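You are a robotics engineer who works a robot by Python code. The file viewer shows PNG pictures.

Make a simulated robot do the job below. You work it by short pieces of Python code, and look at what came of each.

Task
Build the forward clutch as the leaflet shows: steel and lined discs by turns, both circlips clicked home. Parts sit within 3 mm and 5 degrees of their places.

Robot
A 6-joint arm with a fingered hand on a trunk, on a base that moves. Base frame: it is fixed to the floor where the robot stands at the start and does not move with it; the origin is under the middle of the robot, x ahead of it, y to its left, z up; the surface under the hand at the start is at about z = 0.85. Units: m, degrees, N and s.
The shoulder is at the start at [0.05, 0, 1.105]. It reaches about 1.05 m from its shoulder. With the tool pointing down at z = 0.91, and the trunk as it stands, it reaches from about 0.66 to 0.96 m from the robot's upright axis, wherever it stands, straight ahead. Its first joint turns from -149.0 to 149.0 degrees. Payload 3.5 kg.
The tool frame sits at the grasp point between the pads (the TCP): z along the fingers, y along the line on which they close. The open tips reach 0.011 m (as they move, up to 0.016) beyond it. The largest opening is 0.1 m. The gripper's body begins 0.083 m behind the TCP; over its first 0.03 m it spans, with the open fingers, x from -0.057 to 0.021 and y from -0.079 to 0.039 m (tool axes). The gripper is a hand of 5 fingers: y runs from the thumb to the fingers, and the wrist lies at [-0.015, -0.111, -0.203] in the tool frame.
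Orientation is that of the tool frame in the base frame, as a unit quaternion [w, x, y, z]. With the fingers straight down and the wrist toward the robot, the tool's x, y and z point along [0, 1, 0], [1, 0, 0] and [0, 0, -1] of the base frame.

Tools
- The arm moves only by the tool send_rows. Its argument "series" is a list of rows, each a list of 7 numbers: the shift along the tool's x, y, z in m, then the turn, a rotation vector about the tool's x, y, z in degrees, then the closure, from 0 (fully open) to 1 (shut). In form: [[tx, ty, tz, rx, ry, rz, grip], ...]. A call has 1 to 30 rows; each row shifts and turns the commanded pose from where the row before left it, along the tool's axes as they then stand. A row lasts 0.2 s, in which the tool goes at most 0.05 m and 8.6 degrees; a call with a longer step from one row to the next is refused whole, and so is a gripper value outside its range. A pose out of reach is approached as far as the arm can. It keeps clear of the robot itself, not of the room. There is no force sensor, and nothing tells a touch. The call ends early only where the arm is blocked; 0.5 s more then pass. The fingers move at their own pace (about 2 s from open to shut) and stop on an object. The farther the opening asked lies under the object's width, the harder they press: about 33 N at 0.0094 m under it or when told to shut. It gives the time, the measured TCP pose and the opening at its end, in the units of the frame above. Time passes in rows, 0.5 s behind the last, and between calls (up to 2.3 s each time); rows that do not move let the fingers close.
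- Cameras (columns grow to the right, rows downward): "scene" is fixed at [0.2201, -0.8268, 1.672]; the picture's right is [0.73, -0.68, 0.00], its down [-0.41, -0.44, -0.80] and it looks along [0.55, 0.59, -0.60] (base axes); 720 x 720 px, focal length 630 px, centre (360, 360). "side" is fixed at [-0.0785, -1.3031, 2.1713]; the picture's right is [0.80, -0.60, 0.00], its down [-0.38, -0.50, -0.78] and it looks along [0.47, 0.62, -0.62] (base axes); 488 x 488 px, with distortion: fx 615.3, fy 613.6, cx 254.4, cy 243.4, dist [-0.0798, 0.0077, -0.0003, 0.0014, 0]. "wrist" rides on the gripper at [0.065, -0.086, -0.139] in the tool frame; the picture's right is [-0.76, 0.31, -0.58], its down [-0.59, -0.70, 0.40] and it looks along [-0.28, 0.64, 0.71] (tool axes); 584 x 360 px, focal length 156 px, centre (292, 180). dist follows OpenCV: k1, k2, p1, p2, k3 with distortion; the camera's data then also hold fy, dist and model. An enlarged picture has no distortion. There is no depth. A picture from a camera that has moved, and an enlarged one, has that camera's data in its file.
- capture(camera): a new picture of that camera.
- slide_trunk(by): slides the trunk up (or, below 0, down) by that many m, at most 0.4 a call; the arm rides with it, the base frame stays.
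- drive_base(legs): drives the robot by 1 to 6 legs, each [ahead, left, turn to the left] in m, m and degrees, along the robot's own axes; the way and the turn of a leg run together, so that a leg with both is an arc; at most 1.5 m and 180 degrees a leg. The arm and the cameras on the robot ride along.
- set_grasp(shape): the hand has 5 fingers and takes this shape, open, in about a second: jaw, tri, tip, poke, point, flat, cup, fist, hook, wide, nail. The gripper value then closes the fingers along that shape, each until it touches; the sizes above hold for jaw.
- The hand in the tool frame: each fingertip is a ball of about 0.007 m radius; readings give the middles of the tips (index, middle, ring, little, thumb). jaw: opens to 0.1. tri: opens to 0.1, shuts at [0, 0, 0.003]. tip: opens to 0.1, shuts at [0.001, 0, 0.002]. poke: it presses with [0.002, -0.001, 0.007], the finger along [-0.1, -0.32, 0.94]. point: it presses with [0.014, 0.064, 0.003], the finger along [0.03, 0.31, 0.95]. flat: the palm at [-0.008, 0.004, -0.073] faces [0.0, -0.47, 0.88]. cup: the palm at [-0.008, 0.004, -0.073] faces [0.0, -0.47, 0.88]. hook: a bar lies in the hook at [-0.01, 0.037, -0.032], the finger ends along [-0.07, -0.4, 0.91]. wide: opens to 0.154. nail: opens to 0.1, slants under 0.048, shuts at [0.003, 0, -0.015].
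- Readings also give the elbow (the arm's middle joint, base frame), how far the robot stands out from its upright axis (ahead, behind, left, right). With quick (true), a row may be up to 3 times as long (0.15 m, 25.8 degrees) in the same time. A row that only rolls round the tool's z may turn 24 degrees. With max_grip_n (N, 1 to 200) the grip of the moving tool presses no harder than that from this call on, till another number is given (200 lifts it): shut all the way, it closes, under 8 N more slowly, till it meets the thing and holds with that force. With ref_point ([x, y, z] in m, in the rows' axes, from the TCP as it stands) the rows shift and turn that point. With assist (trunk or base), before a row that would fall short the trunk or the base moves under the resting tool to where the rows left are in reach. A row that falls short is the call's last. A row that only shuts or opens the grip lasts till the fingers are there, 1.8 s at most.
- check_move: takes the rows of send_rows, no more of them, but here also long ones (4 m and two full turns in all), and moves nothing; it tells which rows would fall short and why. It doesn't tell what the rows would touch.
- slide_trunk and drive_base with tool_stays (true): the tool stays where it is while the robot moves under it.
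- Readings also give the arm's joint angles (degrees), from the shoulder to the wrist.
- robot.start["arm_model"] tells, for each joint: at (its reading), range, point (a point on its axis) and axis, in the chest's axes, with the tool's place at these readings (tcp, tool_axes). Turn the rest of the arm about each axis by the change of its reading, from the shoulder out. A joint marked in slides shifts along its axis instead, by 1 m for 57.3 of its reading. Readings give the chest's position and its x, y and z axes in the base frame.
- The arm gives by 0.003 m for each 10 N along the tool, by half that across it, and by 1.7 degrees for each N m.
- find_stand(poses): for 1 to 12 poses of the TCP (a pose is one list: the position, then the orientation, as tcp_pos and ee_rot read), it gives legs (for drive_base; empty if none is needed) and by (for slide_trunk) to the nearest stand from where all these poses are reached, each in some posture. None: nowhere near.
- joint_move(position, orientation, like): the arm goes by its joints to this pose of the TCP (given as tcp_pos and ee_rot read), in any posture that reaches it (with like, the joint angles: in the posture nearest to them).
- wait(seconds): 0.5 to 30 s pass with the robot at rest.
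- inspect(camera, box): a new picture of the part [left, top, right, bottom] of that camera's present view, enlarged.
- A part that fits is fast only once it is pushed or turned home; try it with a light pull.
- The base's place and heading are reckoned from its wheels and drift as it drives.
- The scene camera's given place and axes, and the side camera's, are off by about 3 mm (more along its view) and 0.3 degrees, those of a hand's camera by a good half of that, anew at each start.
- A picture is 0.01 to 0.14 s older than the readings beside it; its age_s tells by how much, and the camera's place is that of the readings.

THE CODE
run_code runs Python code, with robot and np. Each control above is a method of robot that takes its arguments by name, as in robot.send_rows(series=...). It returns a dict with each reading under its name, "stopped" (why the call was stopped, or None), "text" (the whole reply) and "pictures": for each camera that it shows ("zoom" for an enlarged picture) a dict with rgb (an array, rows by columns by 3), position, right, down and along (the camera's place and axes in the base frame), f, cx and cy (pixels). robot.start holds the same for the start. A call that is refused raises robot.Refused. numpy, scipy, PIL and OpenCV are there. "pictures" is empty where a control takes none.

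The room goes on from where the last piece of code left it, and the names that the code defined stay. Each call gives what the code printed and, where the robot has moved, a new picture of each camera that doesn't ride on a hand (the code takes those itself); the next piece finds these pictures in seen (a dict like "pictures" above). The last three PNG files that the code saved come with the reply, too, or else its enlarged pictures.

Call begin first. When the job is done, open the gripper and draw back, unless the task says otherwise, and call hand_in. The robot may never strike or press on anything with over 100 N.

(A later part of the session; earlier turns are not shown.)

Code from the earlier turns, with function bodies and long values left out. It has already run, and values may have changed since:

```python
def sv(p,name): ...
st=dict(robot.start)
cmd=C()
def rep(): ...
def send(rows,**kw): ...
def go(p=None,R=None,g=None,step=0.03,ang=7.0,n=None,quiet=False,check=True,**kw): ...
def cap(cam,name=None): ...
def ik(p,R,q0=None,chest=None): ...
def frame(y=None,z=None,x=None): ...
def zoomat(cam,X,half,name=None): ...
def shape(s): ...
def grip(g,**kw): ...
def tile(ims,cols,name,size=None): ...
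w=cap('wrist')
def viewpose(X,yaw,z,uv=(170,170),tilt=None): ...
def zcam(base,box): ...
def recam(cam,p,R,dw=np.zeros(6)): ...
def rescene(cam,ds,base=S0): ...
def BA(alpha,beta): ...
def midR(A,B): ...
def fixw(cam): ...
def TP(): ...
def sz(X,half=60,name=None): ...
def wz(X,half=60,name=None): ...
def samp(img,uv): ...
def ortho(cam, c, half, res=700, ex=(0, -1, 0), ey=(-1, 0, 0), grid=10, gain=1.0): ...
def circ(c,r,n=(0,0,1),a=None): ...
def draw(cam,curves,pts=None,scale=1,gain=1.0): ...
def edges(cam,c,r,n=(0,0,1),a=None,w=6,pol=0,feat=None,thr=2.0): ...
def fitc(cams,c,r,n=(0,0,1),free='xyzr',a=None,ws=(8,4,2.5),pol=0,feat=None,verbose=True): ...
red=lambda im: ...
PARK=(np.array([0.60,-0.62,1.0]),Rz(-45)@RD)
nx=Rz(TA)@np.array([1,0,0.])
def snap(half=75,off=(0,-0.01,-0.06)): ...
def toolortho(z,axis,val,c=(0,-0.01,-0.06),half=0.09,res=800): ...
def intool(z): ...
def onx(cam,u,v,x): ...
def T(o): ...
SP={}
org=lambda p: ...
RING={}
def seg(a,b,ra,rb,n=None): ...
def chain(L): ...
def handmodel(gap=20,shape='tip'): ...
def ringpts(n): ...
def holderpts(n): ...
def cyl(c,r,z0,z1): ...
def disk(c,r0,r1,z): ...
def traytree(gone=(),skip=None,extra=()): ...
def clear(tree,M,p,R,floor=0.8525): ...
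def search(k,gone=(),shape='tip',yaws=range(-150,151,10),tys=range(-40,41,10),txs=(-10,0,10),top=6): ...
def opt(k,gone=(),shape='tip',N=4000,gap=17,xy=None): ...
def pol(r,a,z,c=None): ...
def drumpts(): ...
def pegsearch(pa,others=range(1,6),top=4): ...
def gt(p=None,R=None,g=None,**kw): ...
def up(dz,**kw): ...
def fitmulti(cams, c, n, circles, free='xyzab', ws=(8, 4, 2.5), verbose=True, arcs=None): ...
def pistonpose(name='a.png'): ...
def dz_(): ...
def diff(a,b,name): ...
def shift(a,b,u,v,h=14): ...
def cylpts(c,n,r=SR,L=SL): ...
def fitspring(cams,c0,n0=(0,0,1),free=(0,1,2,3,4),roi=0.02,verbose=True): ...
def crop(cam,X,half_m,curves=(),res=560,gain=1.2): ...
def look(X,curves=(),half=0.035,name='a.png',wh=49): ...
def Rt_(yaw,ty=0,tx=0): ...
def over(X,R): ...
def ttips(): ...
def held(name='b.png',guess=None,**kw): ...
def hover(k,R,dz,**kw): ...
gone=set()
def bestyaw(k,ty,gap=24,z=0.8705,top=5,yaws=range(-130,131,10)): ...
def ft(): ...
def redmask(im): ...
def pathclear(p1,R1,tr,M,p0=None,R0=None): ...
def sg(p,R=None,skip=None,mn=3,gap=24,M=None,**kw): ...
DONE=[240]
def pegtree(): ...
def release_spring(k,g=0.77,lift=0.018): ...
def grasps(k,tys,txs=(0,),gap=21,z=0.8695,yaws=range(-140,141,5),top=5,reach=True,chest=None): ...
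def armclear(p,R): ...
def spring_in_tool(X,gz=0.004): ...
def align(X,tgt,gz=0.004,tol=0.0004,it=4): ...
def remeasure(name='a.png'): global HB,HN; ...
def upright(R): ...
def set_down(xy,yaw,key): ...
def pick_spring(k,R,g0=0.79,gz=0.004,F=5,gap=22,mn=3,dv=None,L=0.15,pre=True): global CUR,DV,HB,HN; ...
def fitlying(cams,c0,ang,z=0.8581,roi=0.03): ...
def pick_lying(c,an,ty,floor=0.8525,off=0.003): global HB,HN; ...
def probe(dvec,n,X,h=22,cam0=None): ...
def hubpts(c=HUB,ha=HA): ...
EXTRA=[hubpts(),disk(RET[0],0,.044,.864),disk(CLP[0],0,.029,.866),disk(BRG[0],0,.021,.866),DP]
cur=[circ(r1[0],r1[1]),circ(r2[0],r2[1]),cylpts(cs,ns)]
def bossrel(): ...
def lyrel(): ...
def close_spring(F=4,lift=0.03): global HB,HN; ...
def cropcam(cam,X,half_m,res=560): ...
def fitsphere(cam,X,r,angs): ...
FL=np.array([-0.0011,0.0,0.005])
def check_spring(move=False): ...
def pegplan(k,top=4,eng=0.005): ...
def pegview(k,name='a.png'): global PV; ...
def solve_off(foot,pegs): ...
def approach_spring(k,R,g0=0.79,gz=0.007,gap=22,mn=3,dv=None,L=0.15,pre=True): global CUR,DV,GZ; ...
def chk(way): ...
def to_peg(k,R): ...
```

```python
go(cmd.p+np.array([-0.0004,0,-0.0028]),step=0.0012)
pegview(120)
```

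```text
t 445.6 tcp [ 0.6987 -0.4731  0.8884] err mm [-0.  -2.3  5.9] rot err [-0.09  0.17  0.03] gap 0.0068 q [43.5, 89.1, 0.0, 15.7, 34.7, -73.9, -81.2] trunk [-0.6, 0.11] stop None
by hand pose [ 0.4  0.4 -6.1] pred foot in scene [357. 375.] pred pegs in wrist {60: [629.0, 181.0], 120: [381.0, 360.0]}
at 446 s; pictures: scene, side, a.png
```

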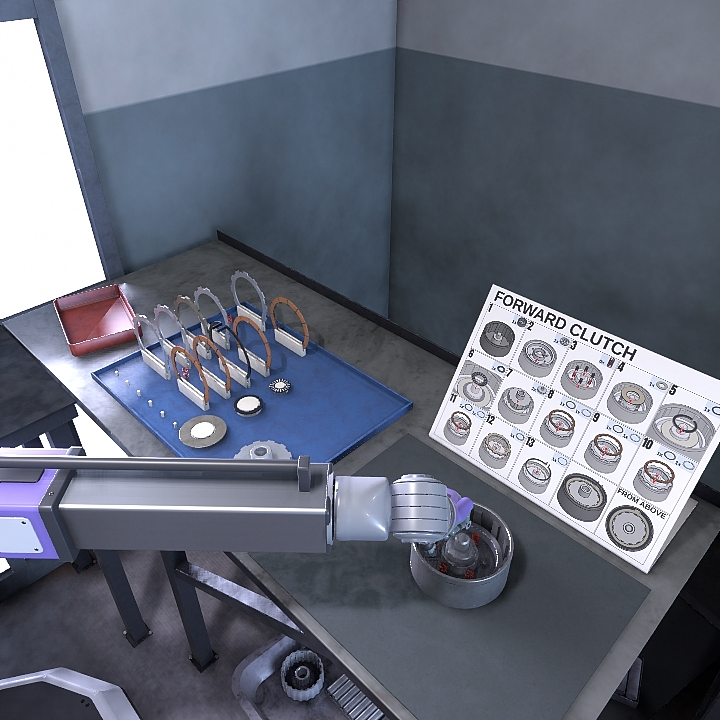

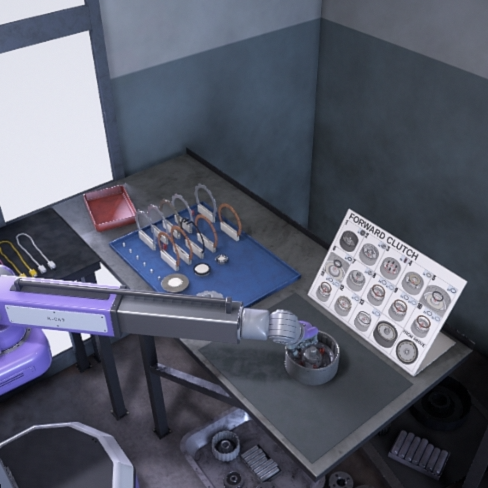

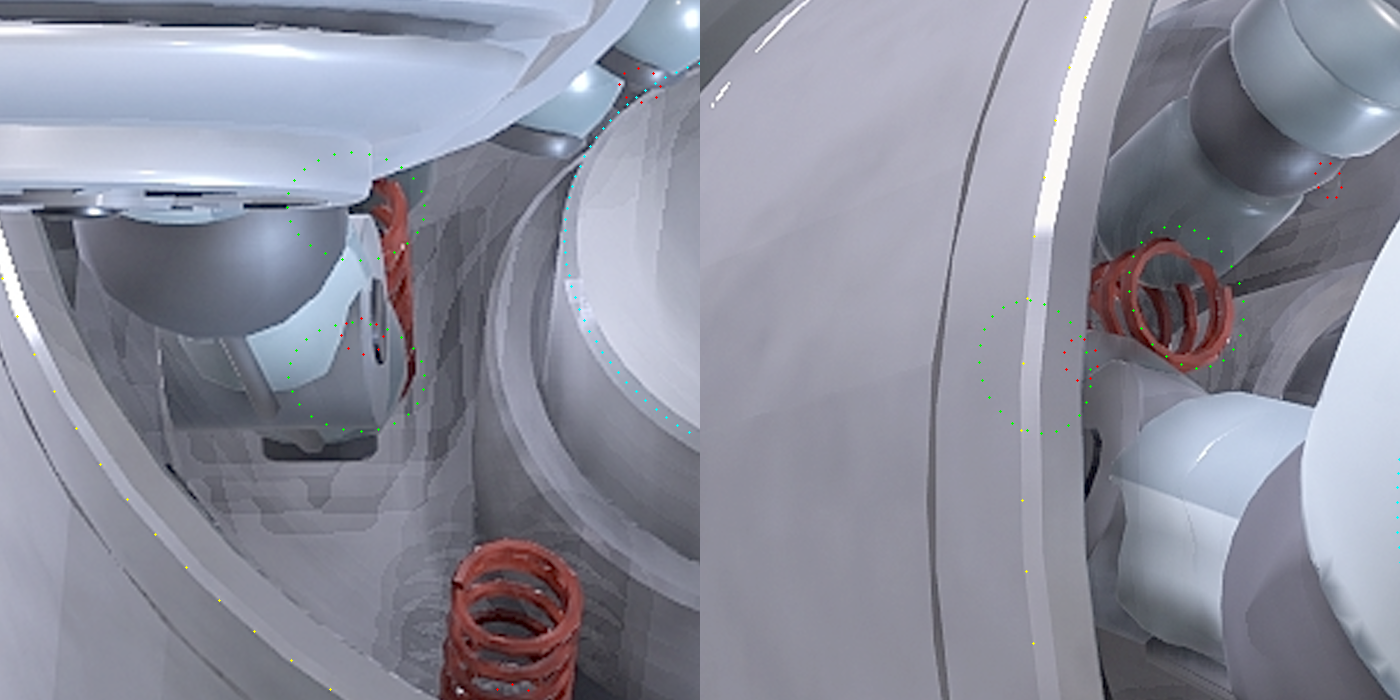

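```python
release_spring(120)
print(ttips())
```

```text
[[1.2, 14.9, 2.4], [-0.6, -16.3, 3.0]]
[[0.9, 19.1, 3.1], [0.5, -19.0, 3.7]]
[[ 0.714  -0.4619  0.8999]
 [ 0.6894 -0.4814  0.9356]
 [ 0.6929 -0.4965  0.9461]
 [ 0.6972 -0.5028  0.9553]
 [ 0.6812 -0.4813  0.8994]]
at 450 s; pictures: scene, side, b.png
```

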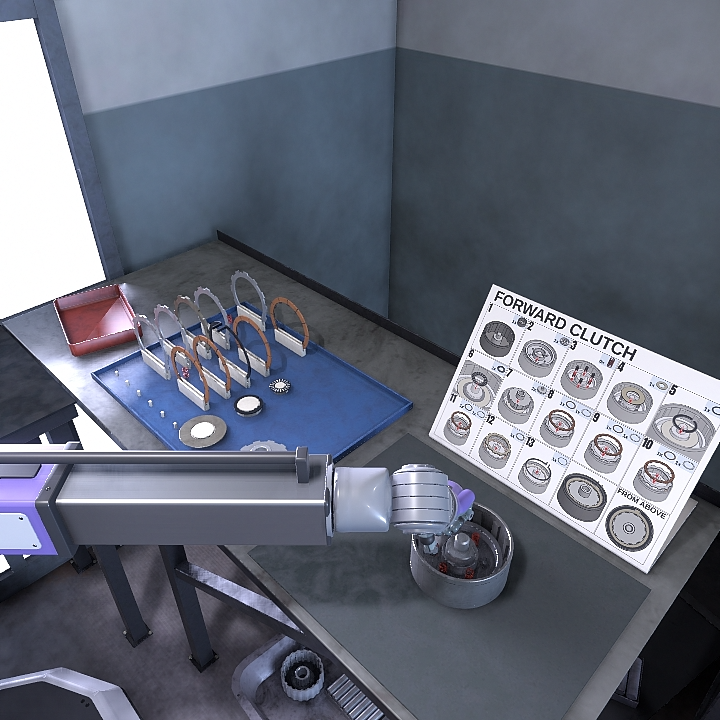

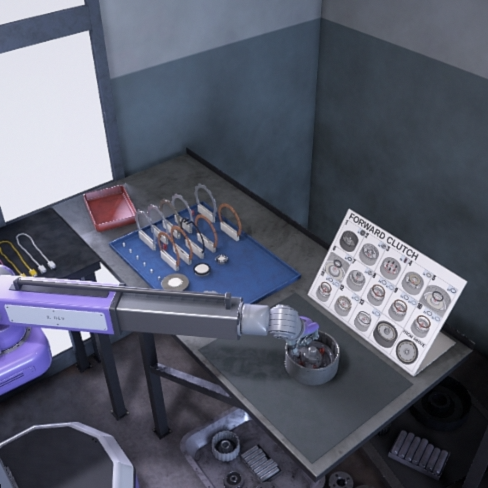

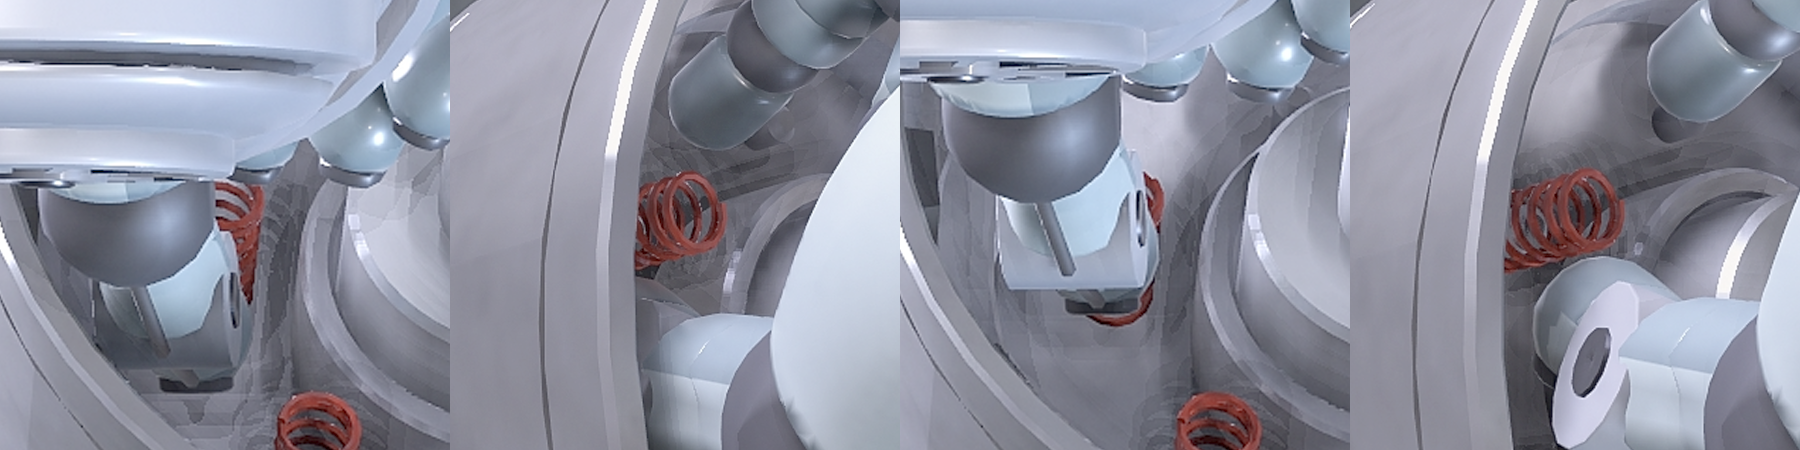

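```python
up(0.03,step=0.006); up(0.09)
DONE.append(120)
go(np.array([0.72,-0.30,1.06]),Rt_(10,0))
a=dz_()
print(type(a))
```

```text
t 451.1 tcp [ 0.6993 -0.474   0.9351] err mm [ 0.9 -3.   4.6] rot err [-0.09  0.17  0.03] gap 0.0269 q [43.5, 92.7, 0.0, 15.8, 34.2, -76.8, -79.1] trunk [-0.6, 0.11] stop None
t 452.2 tcp [ 0.6991 -0.4736  1.0247] err mm [ 0.7 -2.6  4.2] rot err [-0.09  0.17  0.03] gap 0.0269 q [43.5, 99.3, 0.0, 16.3, 33.5, -82.4, -75.4] trunk [-0.6, 0.11] stop None
t 454.1 tcp [ 0.72   -0.3017  1.0655] err mm [ 0.  -1.7  5.5] rot err [0.07 0.09 0.14] gap 0.0269 q [30.9, 104.1, 0.0, 11.2, 24.1, -75.9, -41.0] trunk [-0.6, 0.11] stop None
<class 'dict'>
at 454 s; pictures: scene, side, 896_zoom.png
```

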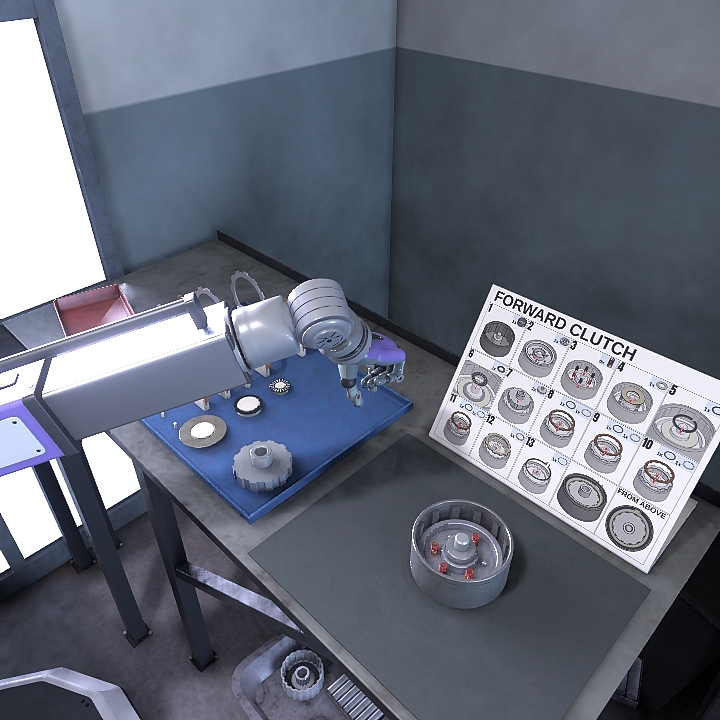

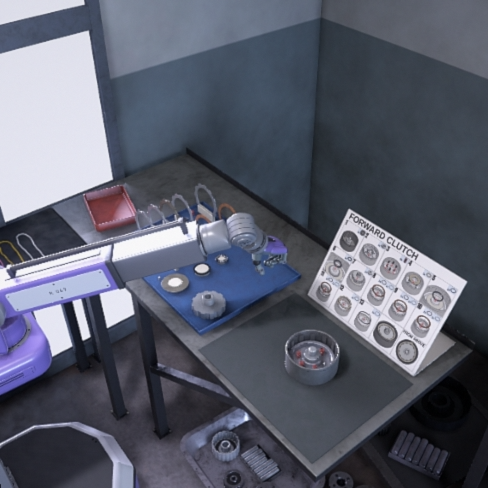

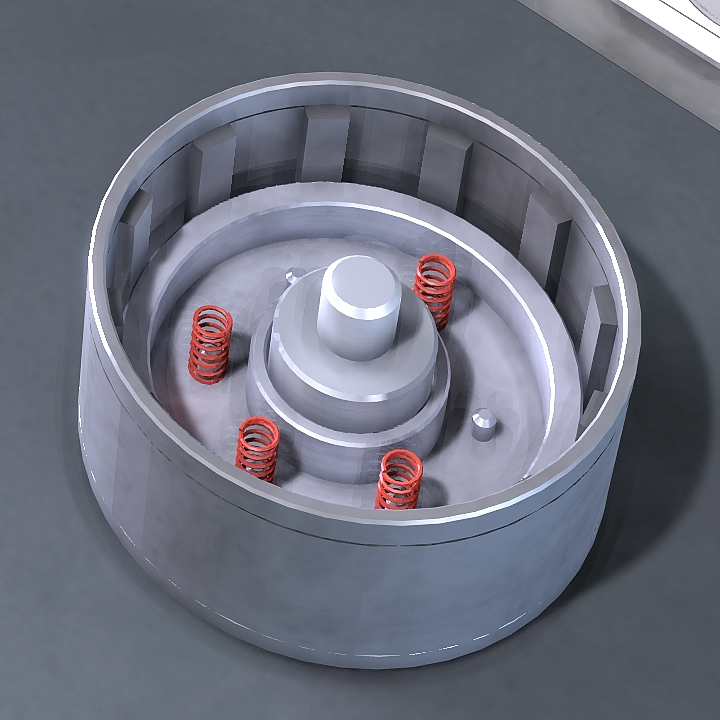

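```python
r=robot.inspect(camera='scene',box=[430,270,720,560]); sv(r['pictures']['zoom']['rgb'],'a.png') if False else None
from PIL import Image
Image.fromarray(r['pictures']['zoom']['rgb']).save('a.png')
r=robot.inspect(camera='scene',box=[590,370,720,500]); Image.fromarray(r['pictures']['zoom']['rgb']).save('b.png')
r=robot.inspect(camera='scene',box=[510,440,670,600]); Image.fromarray(r['pictures']['zoom']['rgb']).save('c.png')
```

```text
at 454 s; pictures: a.png, b.png, c.png
```

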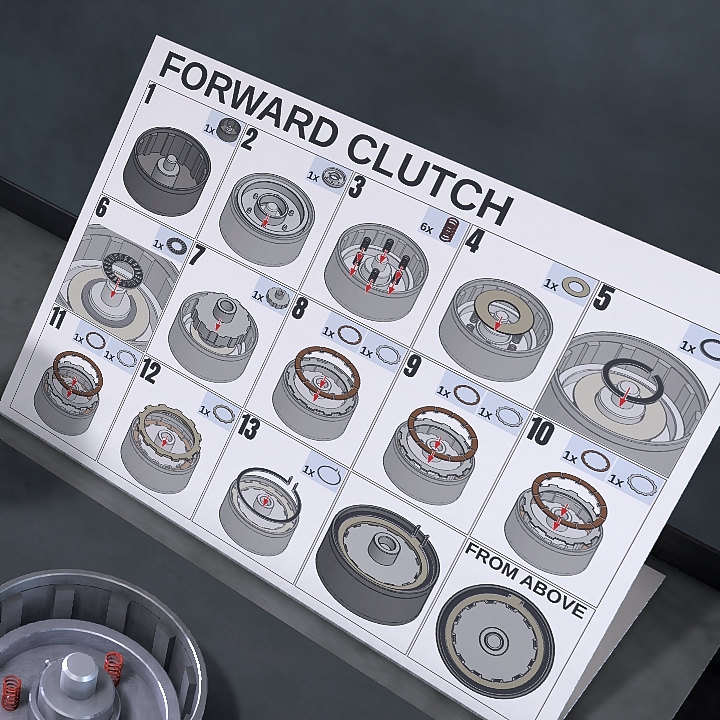

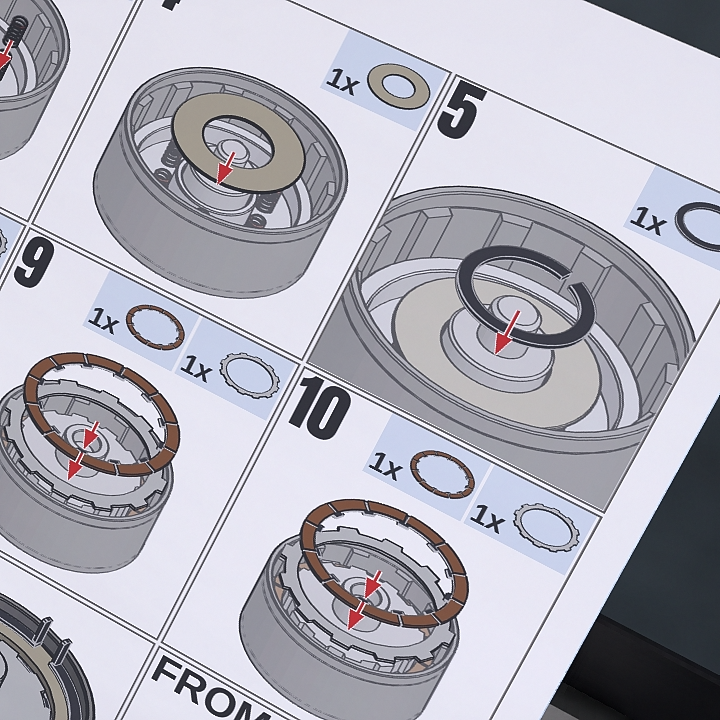

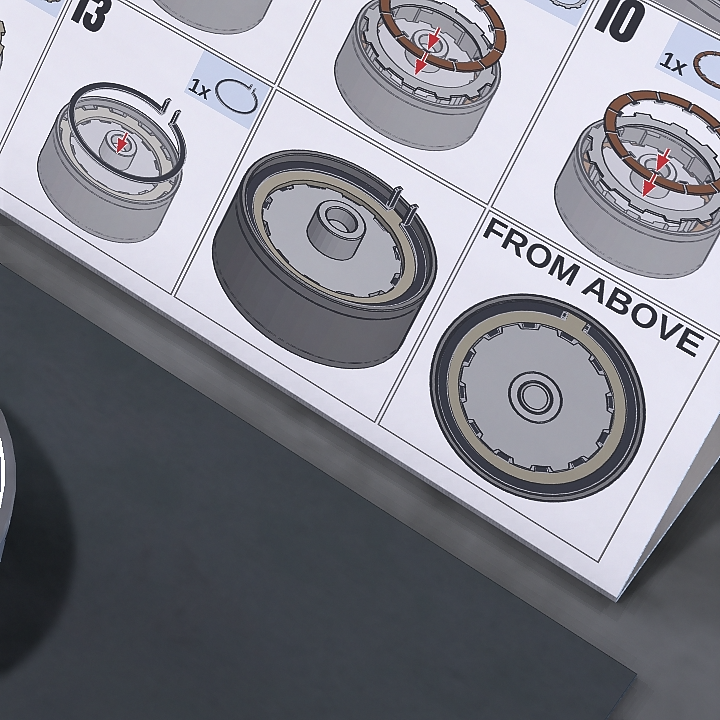

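```python
print(PARK, SP, RING)
go(np.array([0.70,-0.42,1.08]),Rt_(-20,0))
a=sz(np.array([0.72,0.2,0.89]),half=110); Image.fromarray(a['rgb']).save('a.png')
r=robot.inspect(camera='side',box=[120,170,270,320]); Image.fromarray(r['pictures']['zoom']['rgb']).save('b.png')
print(robot.start['arm_model'])
```

```text
(array([ 0.6 , -0.62,  1.  ]), array([[ 0.7071,  0.7071,  0.    ],
       [ 0.7071, -0.7071,  0.    ],
       [ 0.    ,  0.    , -1.    ]])) {4: array([0.6569, 0.1766, 0.8735]), 6: array([0.838 , 0.2873, 0.8735])} {'L1': array([0.63  , 0.0995, 0.9145]), 'L2': array([0.68  , 0.1012, 0.9145]), 'CL': array([0.7299, 0.103 , 0.92  ]), 'L3': array([0.7799, 0.1047, 0.9145]), 'L4': array([0.8798, 0.1082, 0.9145]), 'S1': array([0.625 , 0.2428, 0.919 ]), 'S2': array([0.675 , 0.2445, 0.919 ]), 'PP': array([0.7249, 0.2463, 0.919 ]), 'S3': array([0.7749, 0.248 , 0.919 ]), 'S4': array([0.8748, 0.2515, 0.919 ])}
t 455.7 tcp [ 0.7005 -0.4234  1.0843] err mm [ 0.5 -3.4  4.3] rot err [ 0.09  0.07 -0.11] gap 0.0269 q [36.4, 105.3, 0.0, 12.4, 10.5, -69.7, -16.7] trunk [-0.6, 0.11] stop None
{'at': [-44.1, 108.11, 0.0, 9.2, -25.09, -80.62, 42.11], 'range': [[-147.0, 147.0], [38.0, 138.0], [0.0, 0.0], [0.0, 19.0], [-164.0, 164.0], [-115.0, 115.0], [-172.0, 172.0]], 'point': [[0.0495, -0.0016, -0.1297], [0.0494, -0.0019, 0.0003], [0.2951, 0.2361, 0.1127], [0.4184, 0.3555, 0.1692], [0.4184, 0.3555, 0.1692], [0.4866, 0.4216, 0.2004], [0.5258, 0.4217, 0.1485]], 'axis': [[0.0005, 0.0017, -1.0], [0.6959, -0.7181, -0.0009], [0.0, 0.0, 0.0], [0.6824, 0.6609, 0.3122], [0.6824, 0.6609, 0.3122], [0.5354, -0.7428, 0.402], [0.6022, 0.002, -0.7983]], 'slides': [False, False, False, True, False, False, False], 'tcp': [0.5979, 0.4371, -0.0025], 'tool_axes': [[-0.0001, 1.0, 0.0025], [1.0, 0.0001, 0.0005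], [0.0005, 0.0025, -1.0]]}
at 456 s; pictures: scene, side, a.png, b.png
```

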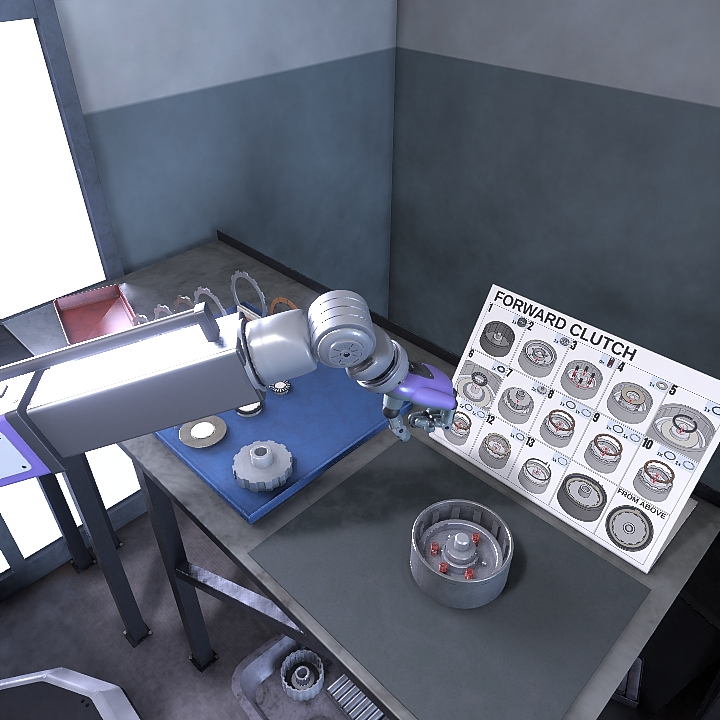

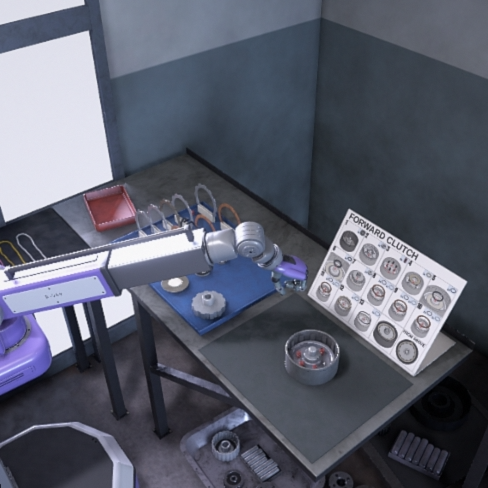

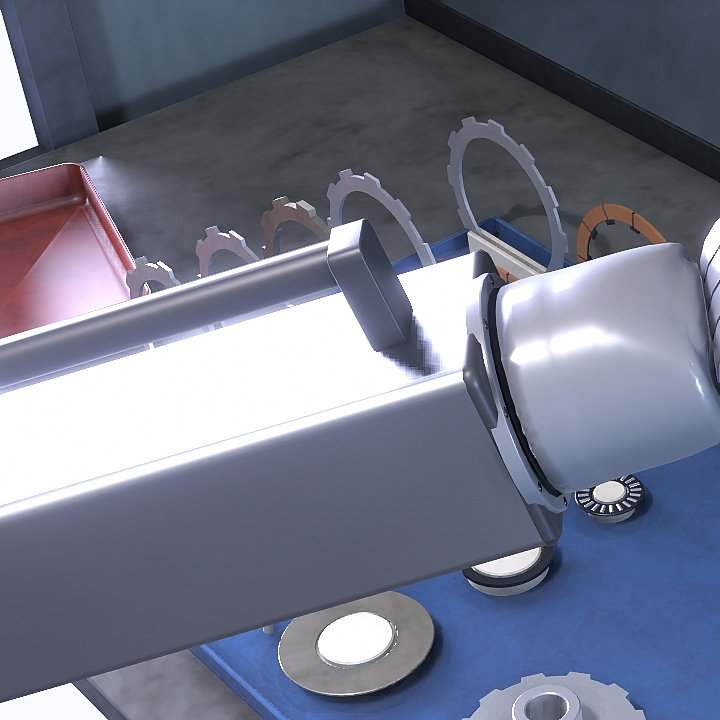

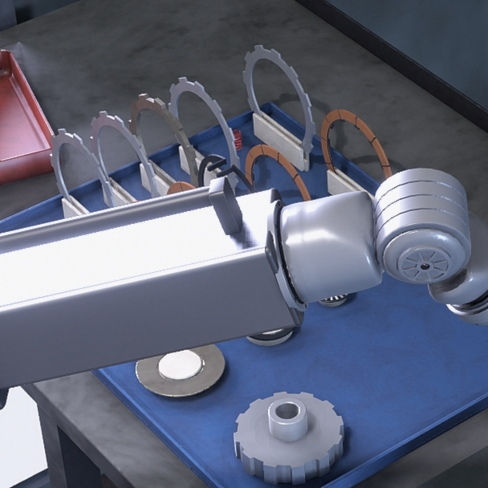

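```python
import time
t0=time.time()
for G in [set(),{'S1'},{'L1'},{'L1','S1'}]:
    gone.clear(); gone.update(G)
    print('gone',G)
    r=grasps(4,range(-60,61,10),txs=(-20,-10,0,10,20),yaws=range(-180,180,10),top=4,reach=False)
    print(r, time.time()-t0)
gone.clear()
```

```text
gone set()
None 1.7023942470550537
gone {'S1'}
None 3.635720729827881
gone {'L1'}
None 5.717066764831543
gone {'S1', 'L1'}
4 (8.0, 1, -80, 10, -10, [-30.3, 84.8, 8.1, -47.3, -93.6, 113.6])
4 (7.9, 1, -80, 20, 0, [-28.4, 85.5, 5.5, -41.6, -82.7, 119.6])
4 (6.6, 1, -80, 10, 0, [-27.4, 86.8, 7.4, -38.1, -90.3, 111.7])
4 (6.3, 1, -90, 30, 0, [-30.5, 83.7, 5.4, -46.7, -83.5, 136.2])
None 14.904550313949585
at 456 s; pictures: none, as the robot has not moved
```

```python
R0={k:v.copy() for k,v in RING.items()}
import dis
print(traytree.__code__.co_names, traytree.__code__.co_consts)
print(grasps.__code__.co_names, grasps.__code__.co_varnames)
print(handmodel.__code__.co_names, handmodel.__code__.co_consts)
go(*PARK)
a=sz(np.array([0.63,0.11,0.875]),half=45); b=sz(np.array([0.63,0.25,0.875]),half=45)
tile([a['rgb'],b['rgb']],2,'a.png')
```

```text
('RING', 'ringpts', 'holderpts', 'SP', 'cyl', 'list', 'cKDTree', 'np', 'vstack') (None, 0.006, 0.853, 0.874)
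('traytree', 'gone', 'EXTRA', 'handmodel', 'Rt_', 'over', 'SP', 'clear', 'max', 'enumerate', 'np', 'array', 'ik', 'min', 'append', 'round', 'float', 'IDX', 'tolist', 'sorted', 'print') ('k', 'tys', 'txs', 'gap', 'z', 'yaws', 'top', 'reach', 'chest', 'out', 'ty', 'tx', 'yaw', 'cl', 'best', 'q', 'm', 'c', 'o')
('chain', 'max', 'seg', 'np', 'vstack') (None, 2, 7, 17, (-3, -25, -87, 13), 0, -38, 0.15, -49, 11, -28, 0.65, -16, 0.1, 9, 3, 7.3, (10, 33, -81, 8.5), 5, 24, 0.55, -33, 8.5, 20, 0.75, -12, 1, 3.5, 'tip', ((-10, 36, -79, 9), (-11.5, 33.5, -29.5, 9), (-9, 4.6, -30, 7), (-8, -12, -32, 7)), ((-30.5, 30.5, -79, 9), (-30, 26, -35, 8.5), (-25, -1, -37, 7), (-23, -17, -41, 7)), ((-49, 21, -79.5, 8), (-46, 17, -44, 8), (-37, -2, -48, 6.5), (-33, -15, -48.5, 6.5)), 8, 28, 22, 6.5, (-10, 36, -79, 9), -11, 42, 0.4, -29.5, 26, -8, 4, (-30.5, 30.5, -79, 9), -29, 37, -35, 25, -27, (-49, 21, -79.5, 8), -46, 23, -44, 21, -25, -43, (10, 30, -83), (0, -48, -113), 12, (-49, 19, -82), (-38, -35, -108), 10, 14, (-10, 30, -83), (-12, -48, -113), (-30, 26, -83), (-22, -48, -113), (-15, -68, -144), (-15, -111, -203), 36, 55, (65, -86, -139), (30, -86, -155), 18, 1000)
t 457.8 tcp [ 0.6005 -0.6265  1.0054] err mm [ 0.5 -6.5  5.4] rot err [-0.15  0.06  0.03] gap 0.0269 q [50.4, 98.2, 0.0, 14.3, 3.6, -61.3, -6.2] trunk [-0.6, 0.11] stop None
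at 458 s; pictures: scene, side, a.png
```

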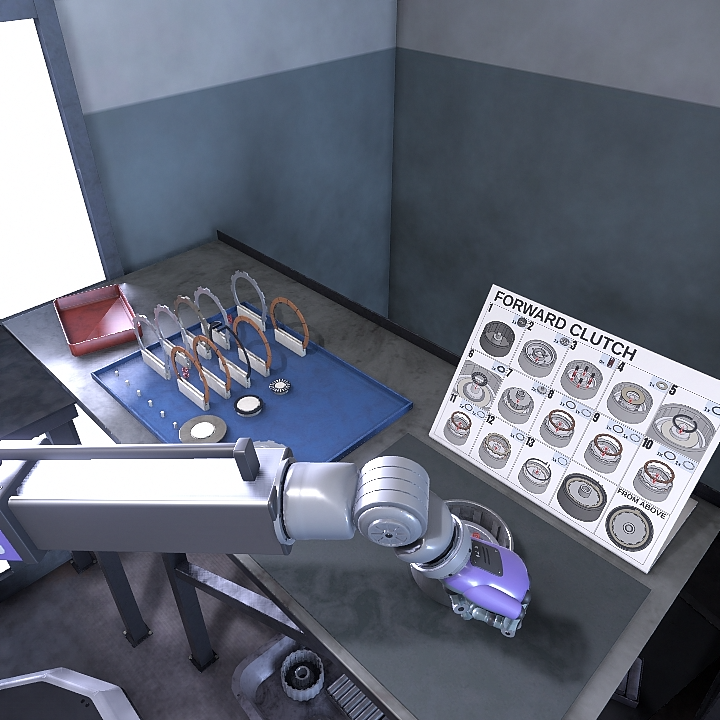

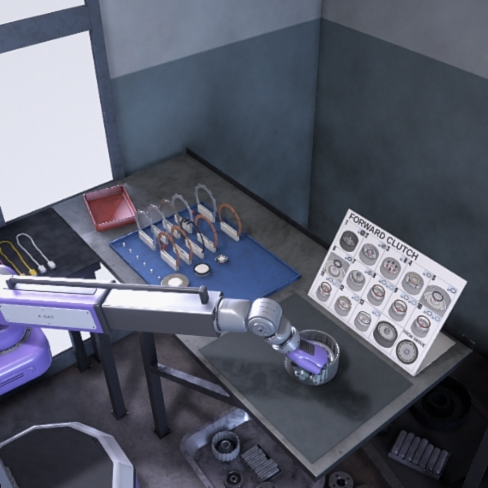

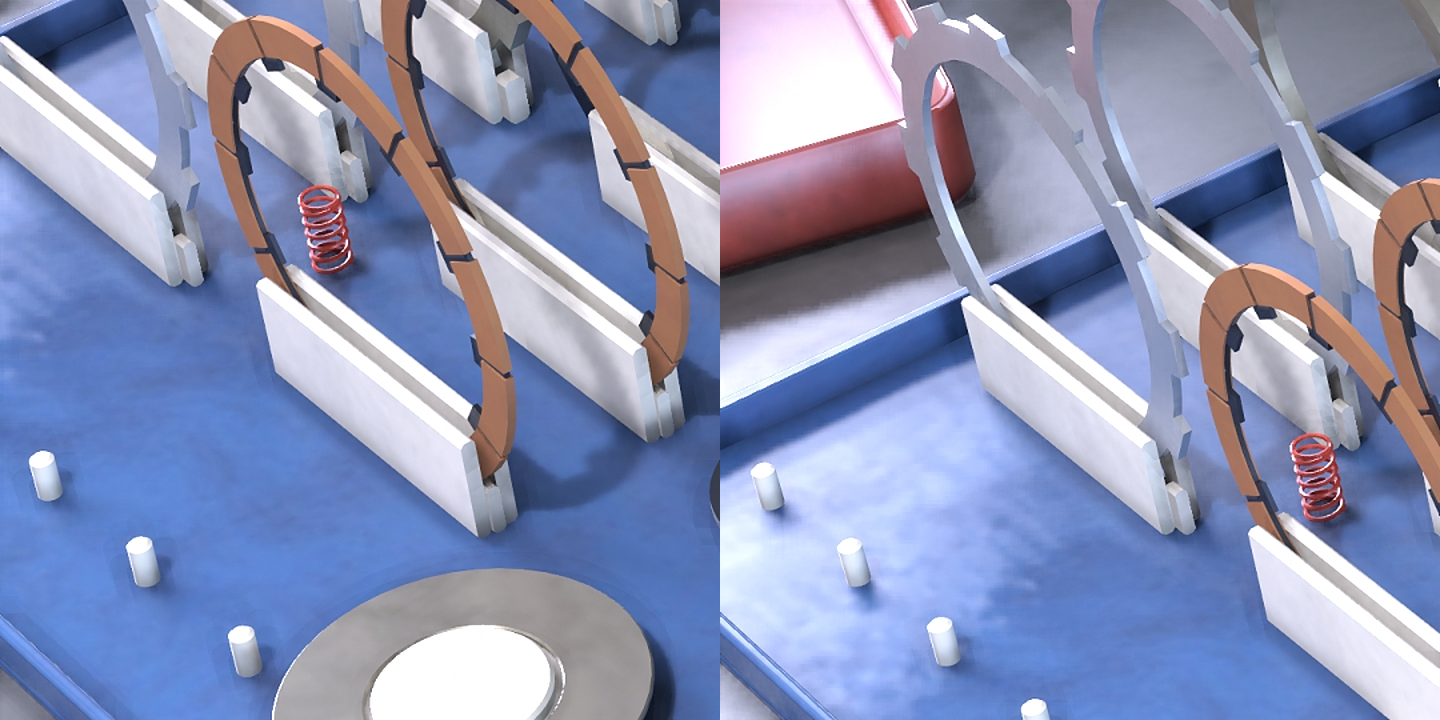

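```python
print('reach'); grasps(6,range(-50,51,10),txs=(-20,-10,0,10,20),yaws=range(-180,180,5),top=8,reach=True)
print('any'); grasps(6,range(-30,31,10),txs=(0,),yaws=range(-180,180,5),top=14,reach=False)
print(st.keys())
print({k:st[k] for k in st if k not in('pictures','text')})
```

```text
reach
6 (4.8, 1, -10, -30, -20, [-32.6, 82.6, 16.4, -64.6, -68.1, 55.7])
6 (4.6, 1, -15, -30, -20, [-33.0, 82.7, 17.3, -64.7, -72.9, 58.0])
6 (4.3, 0, 105, -20, 0, [-12.4, 87.4, 17.2, 39.6, -73.8, -106.2])
6 (4.3, 0, 100, -20, 10, [-15.5, 88.6, 16.8, 27.3, -70.3, -98.0])
6 (4.1, 1, 5, -50, -20, [-34.4, 79.6, 16.5, -76.9, -67.1, 46.2])
6 (4.0, 1, 0, -40, -20, [-33.3, 81.2, 16.0, -70.2, -65.4, 49.3])
6 (3.9, 0, 100, -20, 20, [-18.3, 89.3, 17.1, 16.2, -71.0, -94.3])
6 (3.6, 1, 10, -50, -20, [-33.9, 79.3, 15.5, -77.5, -61.8, 45.1])
any
6 (6.5, 1, -80, 0, 0, [-27.7, 88.1, 21.5, -35.6, -99.0, 105.4])
6 (5.7, 1, -85, 0, 0, [-27.5, 88.1, 22.0, -34.7, -101.8, 109.4])
6 (4.3, 0, 105, -20, 0, [-12.4, 87.4, 17.2, 39.6, -73.8, -106.2])
6 (4.1, 1, -75, 0, 0, [-27.8, 88.1, 20.9, -36.3, -96.2, 101.4])
6 (3.9, 1, -90, 0, 0, [-27.3, 88.1, 22.5, -33.6, -104.6, 113.5])
6 (2.8, 0, 100, -20, 0, [-12.8, 87.3, 16.7, 38.5, -70.4, -101.8])
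6 (2.7, 0, 110, -20, 0, [-12.1, 87.4, 17.8, 40.4, -77.2, -110.3])
6 (2.6, 1, -95, 0, 0, [-27.1, 88.1, 23.1, -32.4, -107.1, 117.6])
6 (1.9, 1, -70, 0, 0, [-27.8, 88.0, 20.4, -36.8, -93.2, 97.4])
6 (1.8, 1, -100, 0, 0, [-26.8, 88.2, 23.6, -30.9, -109.6, 121.8])
6 (1.6, 1, -120, 0, 0, [-25.3, 88.2, 25.3, -23.0, -118.1, 139.8])
dict_keys(['stopped', 'text', 't', 'tcp_pos', 'ee_rot', 'finger_gap', 'shape', 'fingertips', 'joint angles', 'elbow', 'trunk travel left (down, up)', 'robot x, y, heading', 'stands out', 'chest position', 'chest axes', 'pictures', 'arm_model', "joints allow a turn about the tool's z of"])
{'stopped': None, 't': 457.8, 'tcp_pos': [0.6005, -0.6265, 1.0054], 'ee_rot': [0.001, 0.924, 0.383, -0.001], 'finger_gap': 0.0269, 'shape': 'tip', 'fingertips': [[0.0009, 0.0191, 0.0031], [-0.008, -0.012, -0.0318], [-0.024, -0.0165, -0.0404], [-0.0327, -0.016, -0.0486], [0.0005, -0.019, 0.0037]], 'joint angles': [50.4, 98.2, 0.0, 14.3, 3.6, -61.3, -6.2], 'elbow': [0.4482, -0.479, 1.1939], 'trunk travel left (down, up)': [-0.6, 0.11], 'robot x, y, heading': [-0.0001, -0.002, 0.2], 'stands out': [0.642, 0.312, 0.31, 0.686], 'chest position': [-0.0008, -0.0009, 1.1048], 'chest axes': [[1.0, 0.0001, -0.0005], [-0.0001, 1.0, 0.0007], [0.0005, -0.0007, 1.0]], 'arm_model': {'at': [-44.1, 108.11, 0.0, 9.2, -25.09, -80.62, 42.11], 'range': [[-147.0, 147.0], [38.0, 138.0], [0.0, 0.0], [0.0, 19.0], [-164.0, 164.0], [-115.0, 115.0], [-172.0, 172.0]], 'point': [[0.0495, -0.0016, -0.1297], [0.0494, -0.0019, 0.0003], [0.2951, 0.2361, 0.1127], [0.4184, 0.3555, 0.1692], [0.4184, 0.3555, 0.1692], [0.4866, 0.4216, 0.2004], [0.5258, 0.4217, 0.1485]], 'axis': [[0.0005, 0.0017, -1.0], [0.6959, -0.7181, -0.0009], [0.0, 0.0, 0.0], [0.6824, 0.6609, 0.3122], [0.6824, 0.6609, 0.3122], [0.5354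, -0.7428, 0.402], [0.6022, 0.002, -0.7983]], 'slides': [False, False, False, True, False, False, False], 'tcp': [0.5979, 0.4371, -0.0025], 'tool_axes': [[-0.0001, 1.0, 0.0025], [1.0, 0.0001, 0.0005], [0.0005, 0.0025, -1.0]]}, "joints allow a turn about the tool's z of": [80.0, -60.0]}
at 458 s; pictures: none, as the robot has not moved
```

```python
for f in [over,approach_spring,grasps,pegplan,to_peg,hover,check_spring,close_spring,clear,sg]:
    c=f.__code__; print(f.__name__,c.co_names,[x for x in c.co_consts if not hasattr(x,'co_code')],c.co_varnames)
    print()
print(over(np.zeros(3),Rt_(0,0)),FL)
grasps(6,range(-26,-11,2),txs=(-6,-3,0,3,6),yaws=range(96,116,2),top=10,reach=True,z=0.8665)
```

```text
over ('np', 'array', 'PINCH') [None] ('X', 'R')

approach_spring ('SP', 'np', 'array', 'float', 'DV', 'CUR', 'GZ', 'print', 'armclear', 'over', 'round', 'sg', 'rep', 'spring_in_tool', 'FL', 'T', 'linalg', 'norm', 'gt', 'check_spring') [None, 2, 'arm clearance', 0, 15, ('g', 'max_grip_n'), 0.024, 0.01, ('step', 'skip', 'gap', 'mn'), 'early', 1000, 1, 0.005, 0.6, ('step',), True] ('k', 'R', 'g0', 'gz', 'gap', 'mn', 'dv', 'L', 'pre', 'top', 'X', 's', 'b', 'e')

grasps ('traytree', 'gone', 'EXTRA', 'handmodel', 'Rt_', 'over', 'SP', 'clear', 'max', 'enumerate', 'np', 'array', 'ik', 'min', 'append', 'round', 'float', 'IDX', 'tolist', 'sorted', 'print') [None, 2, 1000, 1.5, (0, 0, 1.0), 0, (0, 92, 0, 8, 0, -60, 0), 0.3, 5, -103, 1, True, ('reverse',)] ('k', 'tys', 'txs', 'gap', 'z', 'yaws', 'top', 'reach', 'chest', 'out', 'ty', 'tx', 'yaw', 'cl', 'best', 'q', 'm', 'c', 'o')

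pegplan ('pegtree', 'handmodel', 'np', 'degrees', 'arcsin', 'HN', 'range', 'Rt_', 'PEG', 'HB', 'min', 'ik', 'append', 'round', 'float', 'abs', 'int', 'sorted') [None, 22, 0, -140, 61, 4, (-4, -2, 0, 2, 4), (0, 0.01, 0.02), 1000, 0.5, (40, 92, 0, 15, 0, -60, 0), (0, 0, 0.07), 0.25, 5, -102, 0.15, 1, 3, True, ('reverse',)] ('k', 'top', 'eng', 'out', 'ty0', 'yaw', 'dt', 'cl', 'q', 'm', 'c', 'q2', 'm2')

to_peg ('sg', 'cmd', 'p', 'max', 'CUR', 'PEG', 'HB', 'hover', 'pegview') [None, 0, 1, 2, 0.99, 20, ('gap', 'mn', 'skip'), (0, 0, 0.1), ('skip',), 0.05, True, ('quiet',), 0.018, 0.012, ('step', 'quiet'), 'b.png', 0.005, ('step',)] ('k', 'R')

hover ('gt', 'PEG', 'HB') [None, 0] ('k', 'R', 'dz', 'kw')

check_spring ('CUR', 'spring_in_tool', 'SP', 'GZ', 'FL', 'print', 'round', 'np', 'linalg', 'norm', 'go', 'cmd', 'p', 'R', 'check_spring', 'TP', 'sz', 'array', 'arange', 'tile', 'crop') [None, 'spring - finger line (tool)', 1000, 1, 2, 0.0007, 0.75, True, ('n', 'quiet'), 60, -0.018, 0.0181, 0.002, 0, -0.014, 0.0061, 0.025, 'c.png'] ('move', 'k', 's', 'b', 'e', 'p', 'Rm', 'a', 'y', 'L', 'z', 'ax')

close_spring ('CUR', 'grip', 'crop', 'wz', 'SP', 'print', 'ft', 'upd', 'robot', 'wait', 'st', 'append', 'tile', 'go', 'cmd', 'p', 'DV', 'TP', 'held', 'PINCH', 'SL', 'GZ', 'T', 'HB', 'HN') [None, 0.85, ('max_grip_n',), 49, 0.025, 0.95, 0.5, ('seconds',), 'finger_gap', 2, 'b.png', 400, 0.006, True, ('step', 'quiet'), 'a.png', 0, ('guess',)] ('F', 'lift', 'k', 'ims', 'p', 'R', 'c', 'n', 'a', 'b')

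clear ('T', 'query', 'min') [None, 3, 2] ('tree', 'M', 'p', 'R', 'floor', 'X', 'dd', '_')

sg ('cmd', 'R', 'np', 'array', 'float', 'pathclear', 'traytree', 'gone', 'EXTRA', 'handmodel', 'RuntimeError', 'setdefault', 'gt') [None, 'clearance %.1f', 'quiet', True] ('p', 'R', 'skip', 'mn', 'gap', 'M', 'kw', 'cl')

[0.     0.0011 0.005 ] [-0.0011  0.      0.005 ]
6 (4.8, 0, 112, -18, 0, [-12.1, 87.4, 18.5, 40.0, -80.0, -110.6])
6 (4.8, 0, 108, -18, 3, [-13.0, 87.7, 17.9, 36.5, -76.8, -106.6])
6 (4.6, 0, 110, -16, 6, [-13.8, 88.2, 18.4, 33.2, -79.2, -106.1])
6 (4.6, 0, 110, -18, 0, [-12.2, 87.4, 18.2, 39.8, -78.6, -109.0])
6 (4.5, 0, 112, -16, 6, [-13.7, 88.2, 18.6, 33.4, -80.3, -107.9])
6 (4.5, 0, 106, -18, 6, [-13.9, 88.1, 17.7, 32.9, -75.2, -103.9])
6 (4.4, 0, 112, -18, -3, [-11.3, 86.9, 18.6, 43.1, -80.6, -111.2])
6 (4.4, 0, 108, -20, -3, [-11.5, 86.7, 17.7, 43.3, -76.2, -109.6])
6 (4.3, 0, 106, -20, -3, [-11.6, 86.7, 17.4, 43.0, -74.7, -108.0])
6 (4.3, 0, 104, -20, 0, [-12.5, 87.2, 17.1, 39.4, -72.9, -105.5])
at 458 s; pictures: none, as the robot has not moved
```

```python
R6=Rt_(108,-18)
tr=traytree(gone,6,EXTRA); M=handmodel(22)
X6=SP[6]-np.array([0,0,0.007])
for dz in [0,0.01,0.02,0.04,0.06,0.08,0.1,0.13]:
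    p=over(X6,R6)+[0,0,dz]; W=p+M[:,:3]@R6.T; d,i=tr.query(W); c=d-M[:,3]; o=np.argsort(c)[:1]
    print(dz,[(round(c[j]*1000,1),(M[j]*1000).round().tolist(),tr.data[i[j]].round(3).tolist()) for j in o])
go(np.array([0.75,-0.2,1.10]),Rt_(20,0),g=0.79)
go(np.array([0.80,0.15,1.10]),Rt_(80,-10))
gt(over(X6,R6)+[0,0,0.16],R6)
w=robot.capture(camera='wrist')['pictures']['wrist']
sv(w,'b.png')
a=wz(SP[6]-[0,0,0.01],49)
print(armclear(over(X6,R6),R6))
cur=[circ(SP[6],0.0054),circ(SP[6]-[0,0,0.021],0.0054)]
tile([draw(a,cur)],1,'a.png')
```

```text
0 [(np.float64(3.8), [-46.0, 17.0, -44.0, 8.0], [0.871, 0.313, 0.928])]
0.01 [(np.float64(3.9), [-46.0, 17.0, -44.0, 8.0], [0.871, 0.311, 0.936])]
0.02 [(np.float64(3.8), [-46.0, 17.0, -44.0, 8.0], [0.871, 0.313, 0.946])]
0.04 [(np.float64(6.7), [-44.0, 12.0, -45.0, 8.0], [0.871, 0.303, 0.962])]
0.06 [(np.float64(10.7), [-33.0, -15.0, -48.0, 6.0], [0.872, 0.277, 0.982])]
0.08 [(np.float64(19.4), [-23.0, -17.0, -41.0, 7.0], [0.872, 0.27, 0.984])]
0.1 [(np.float64(22.9), [0.0, -18.0, 3.0, 7.0], [0.872, 0.271, 0.968])]
0.13 [(np.float64(26.0), [0.0, -18.0, 3.0, 7.0], [0.872, 0.268, 0.984])]
t 461.6 tcp [ 0.7515 -0.2035  1.1051] err mm [ 1.5 -3.5  5.1] rot err [-0.35  0.1   0.2 ] gap 0.0259 q [23.0, 107.4, 0.0, 11.7, 24.5, -79.6, -41.7] trunk [-0.6, 0.11] stop None
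would fall short: row 12 (row 12: the arm would meet the robot's body; short by 0.008 m and 1.0 degrees; the last pose is in reach with the trunk moved by 0.05 m; with assist the robot looks for a place from which the rows are in reach)
fingertips at the last pose, as now bent (base frame): [[0.802, 0.166, 1.101], [0.8, 0.135, 1.137], [0.811, 0.128, 1.149], [0.82, 0.128, 1.158], [0.797, 0.133, 1.102]]
Traceback (most recent call last):
  File "code106", line 8, in <module>
    go(np.array([0.80,0.15,1.10]),Rt_(80,-10))
    ~~^^^^^^^^^^^^^^^^^^^^^^^^^^^^^^^^^^^^^^^^
  File "code8", line 29, in go
    if 'every row is in reach' not in t: print(t); raise RuntimeError('reach')
                                                   ^^^^^^^^^^^^^^^^^^^^^^^^^^^
RuntimeError: reach
at 462 s; pictures: scene, side
```

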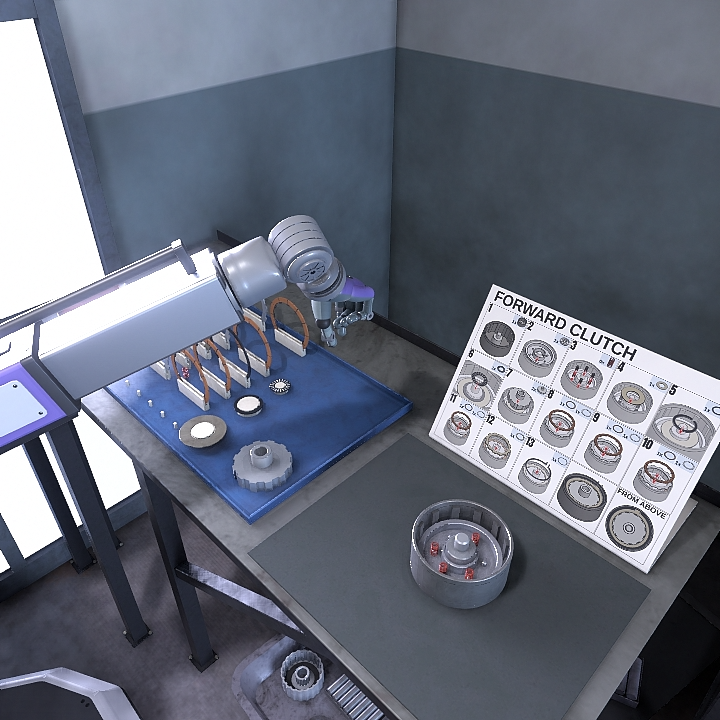

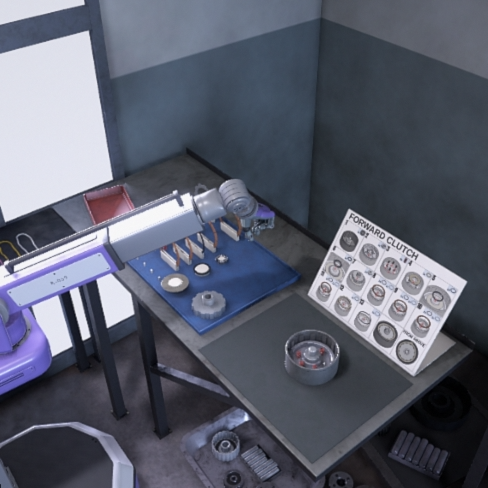

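```python
P6=over(X6,R6)
try:
    print(chk([(np.array([0.80,0.0,1.03]),Rt_(50,-18)),(np.array([0.82,0.2,1.02]),Rt_(100,-22)),(P6+[0,0,0.14],R6),(P6,R6)]))
except Exception as ex: print(ex)
```

```text
every row is in reach
at 462 s; pictures: scene, side
```

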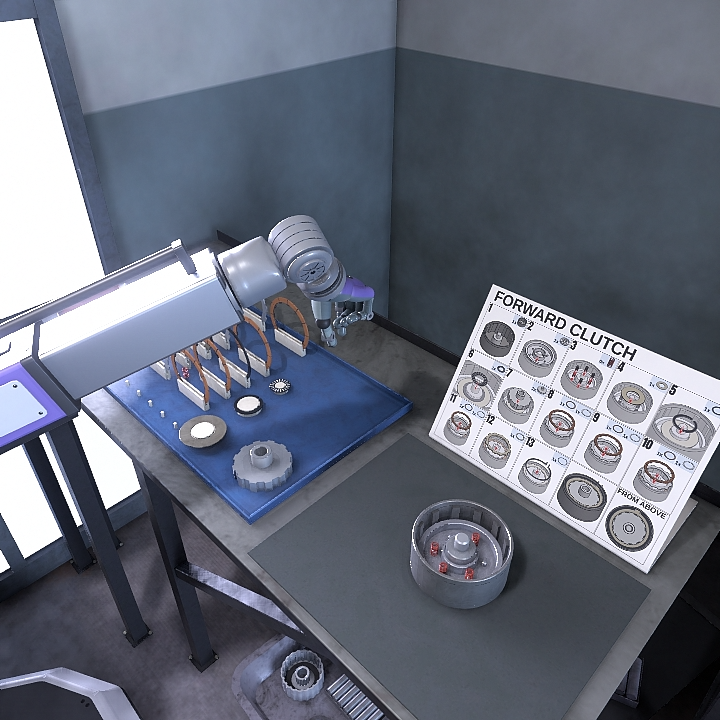

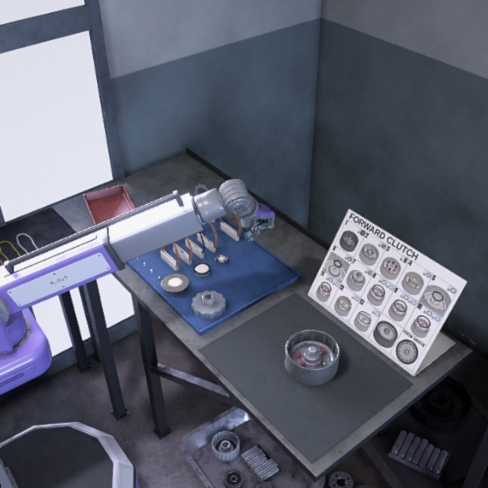

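```python
sg(np.array([0.80,0.0,1.03]),Rt_(50,-18),mn=15)
sg(np.array([0.82,0.2,1.02]),Rt_(100,-22),mn=15)
sg(P6+[0,0,0.14],R6,mn=12); rep()
print(armclear(P6,R6))
a=wz(SP[6]-[0,0,0.01],49)
w=robot.capture(camera='wrist')['pictures']['wrist']
cur=[circ(SP[6],0.0054),circ(SP[6]-[0,0,0.021],0.0054)]+[circ(RING[k],r,nx) for k in('S3','S4') for r in(0.0525,)]
tile([draw(a,cur)],1,'a.png'); tile([draw(w,cur,scale=2)],1,'b.png')
```

```text
t 467.5 tcp [0.8355 0.2854 1.0136] err mm [ 0.1 -1.8  4. ] rot err [-0.18  0.04  0.02] gap 0.0237 q [-12.0, 97.8, 0.0, 18.2, 38.7, -85.7, -100.9] trunk [-0.6, 0.11] stop None
32.97182080472011
at 467 s; pictures: scene, side, a.png, b.png
```

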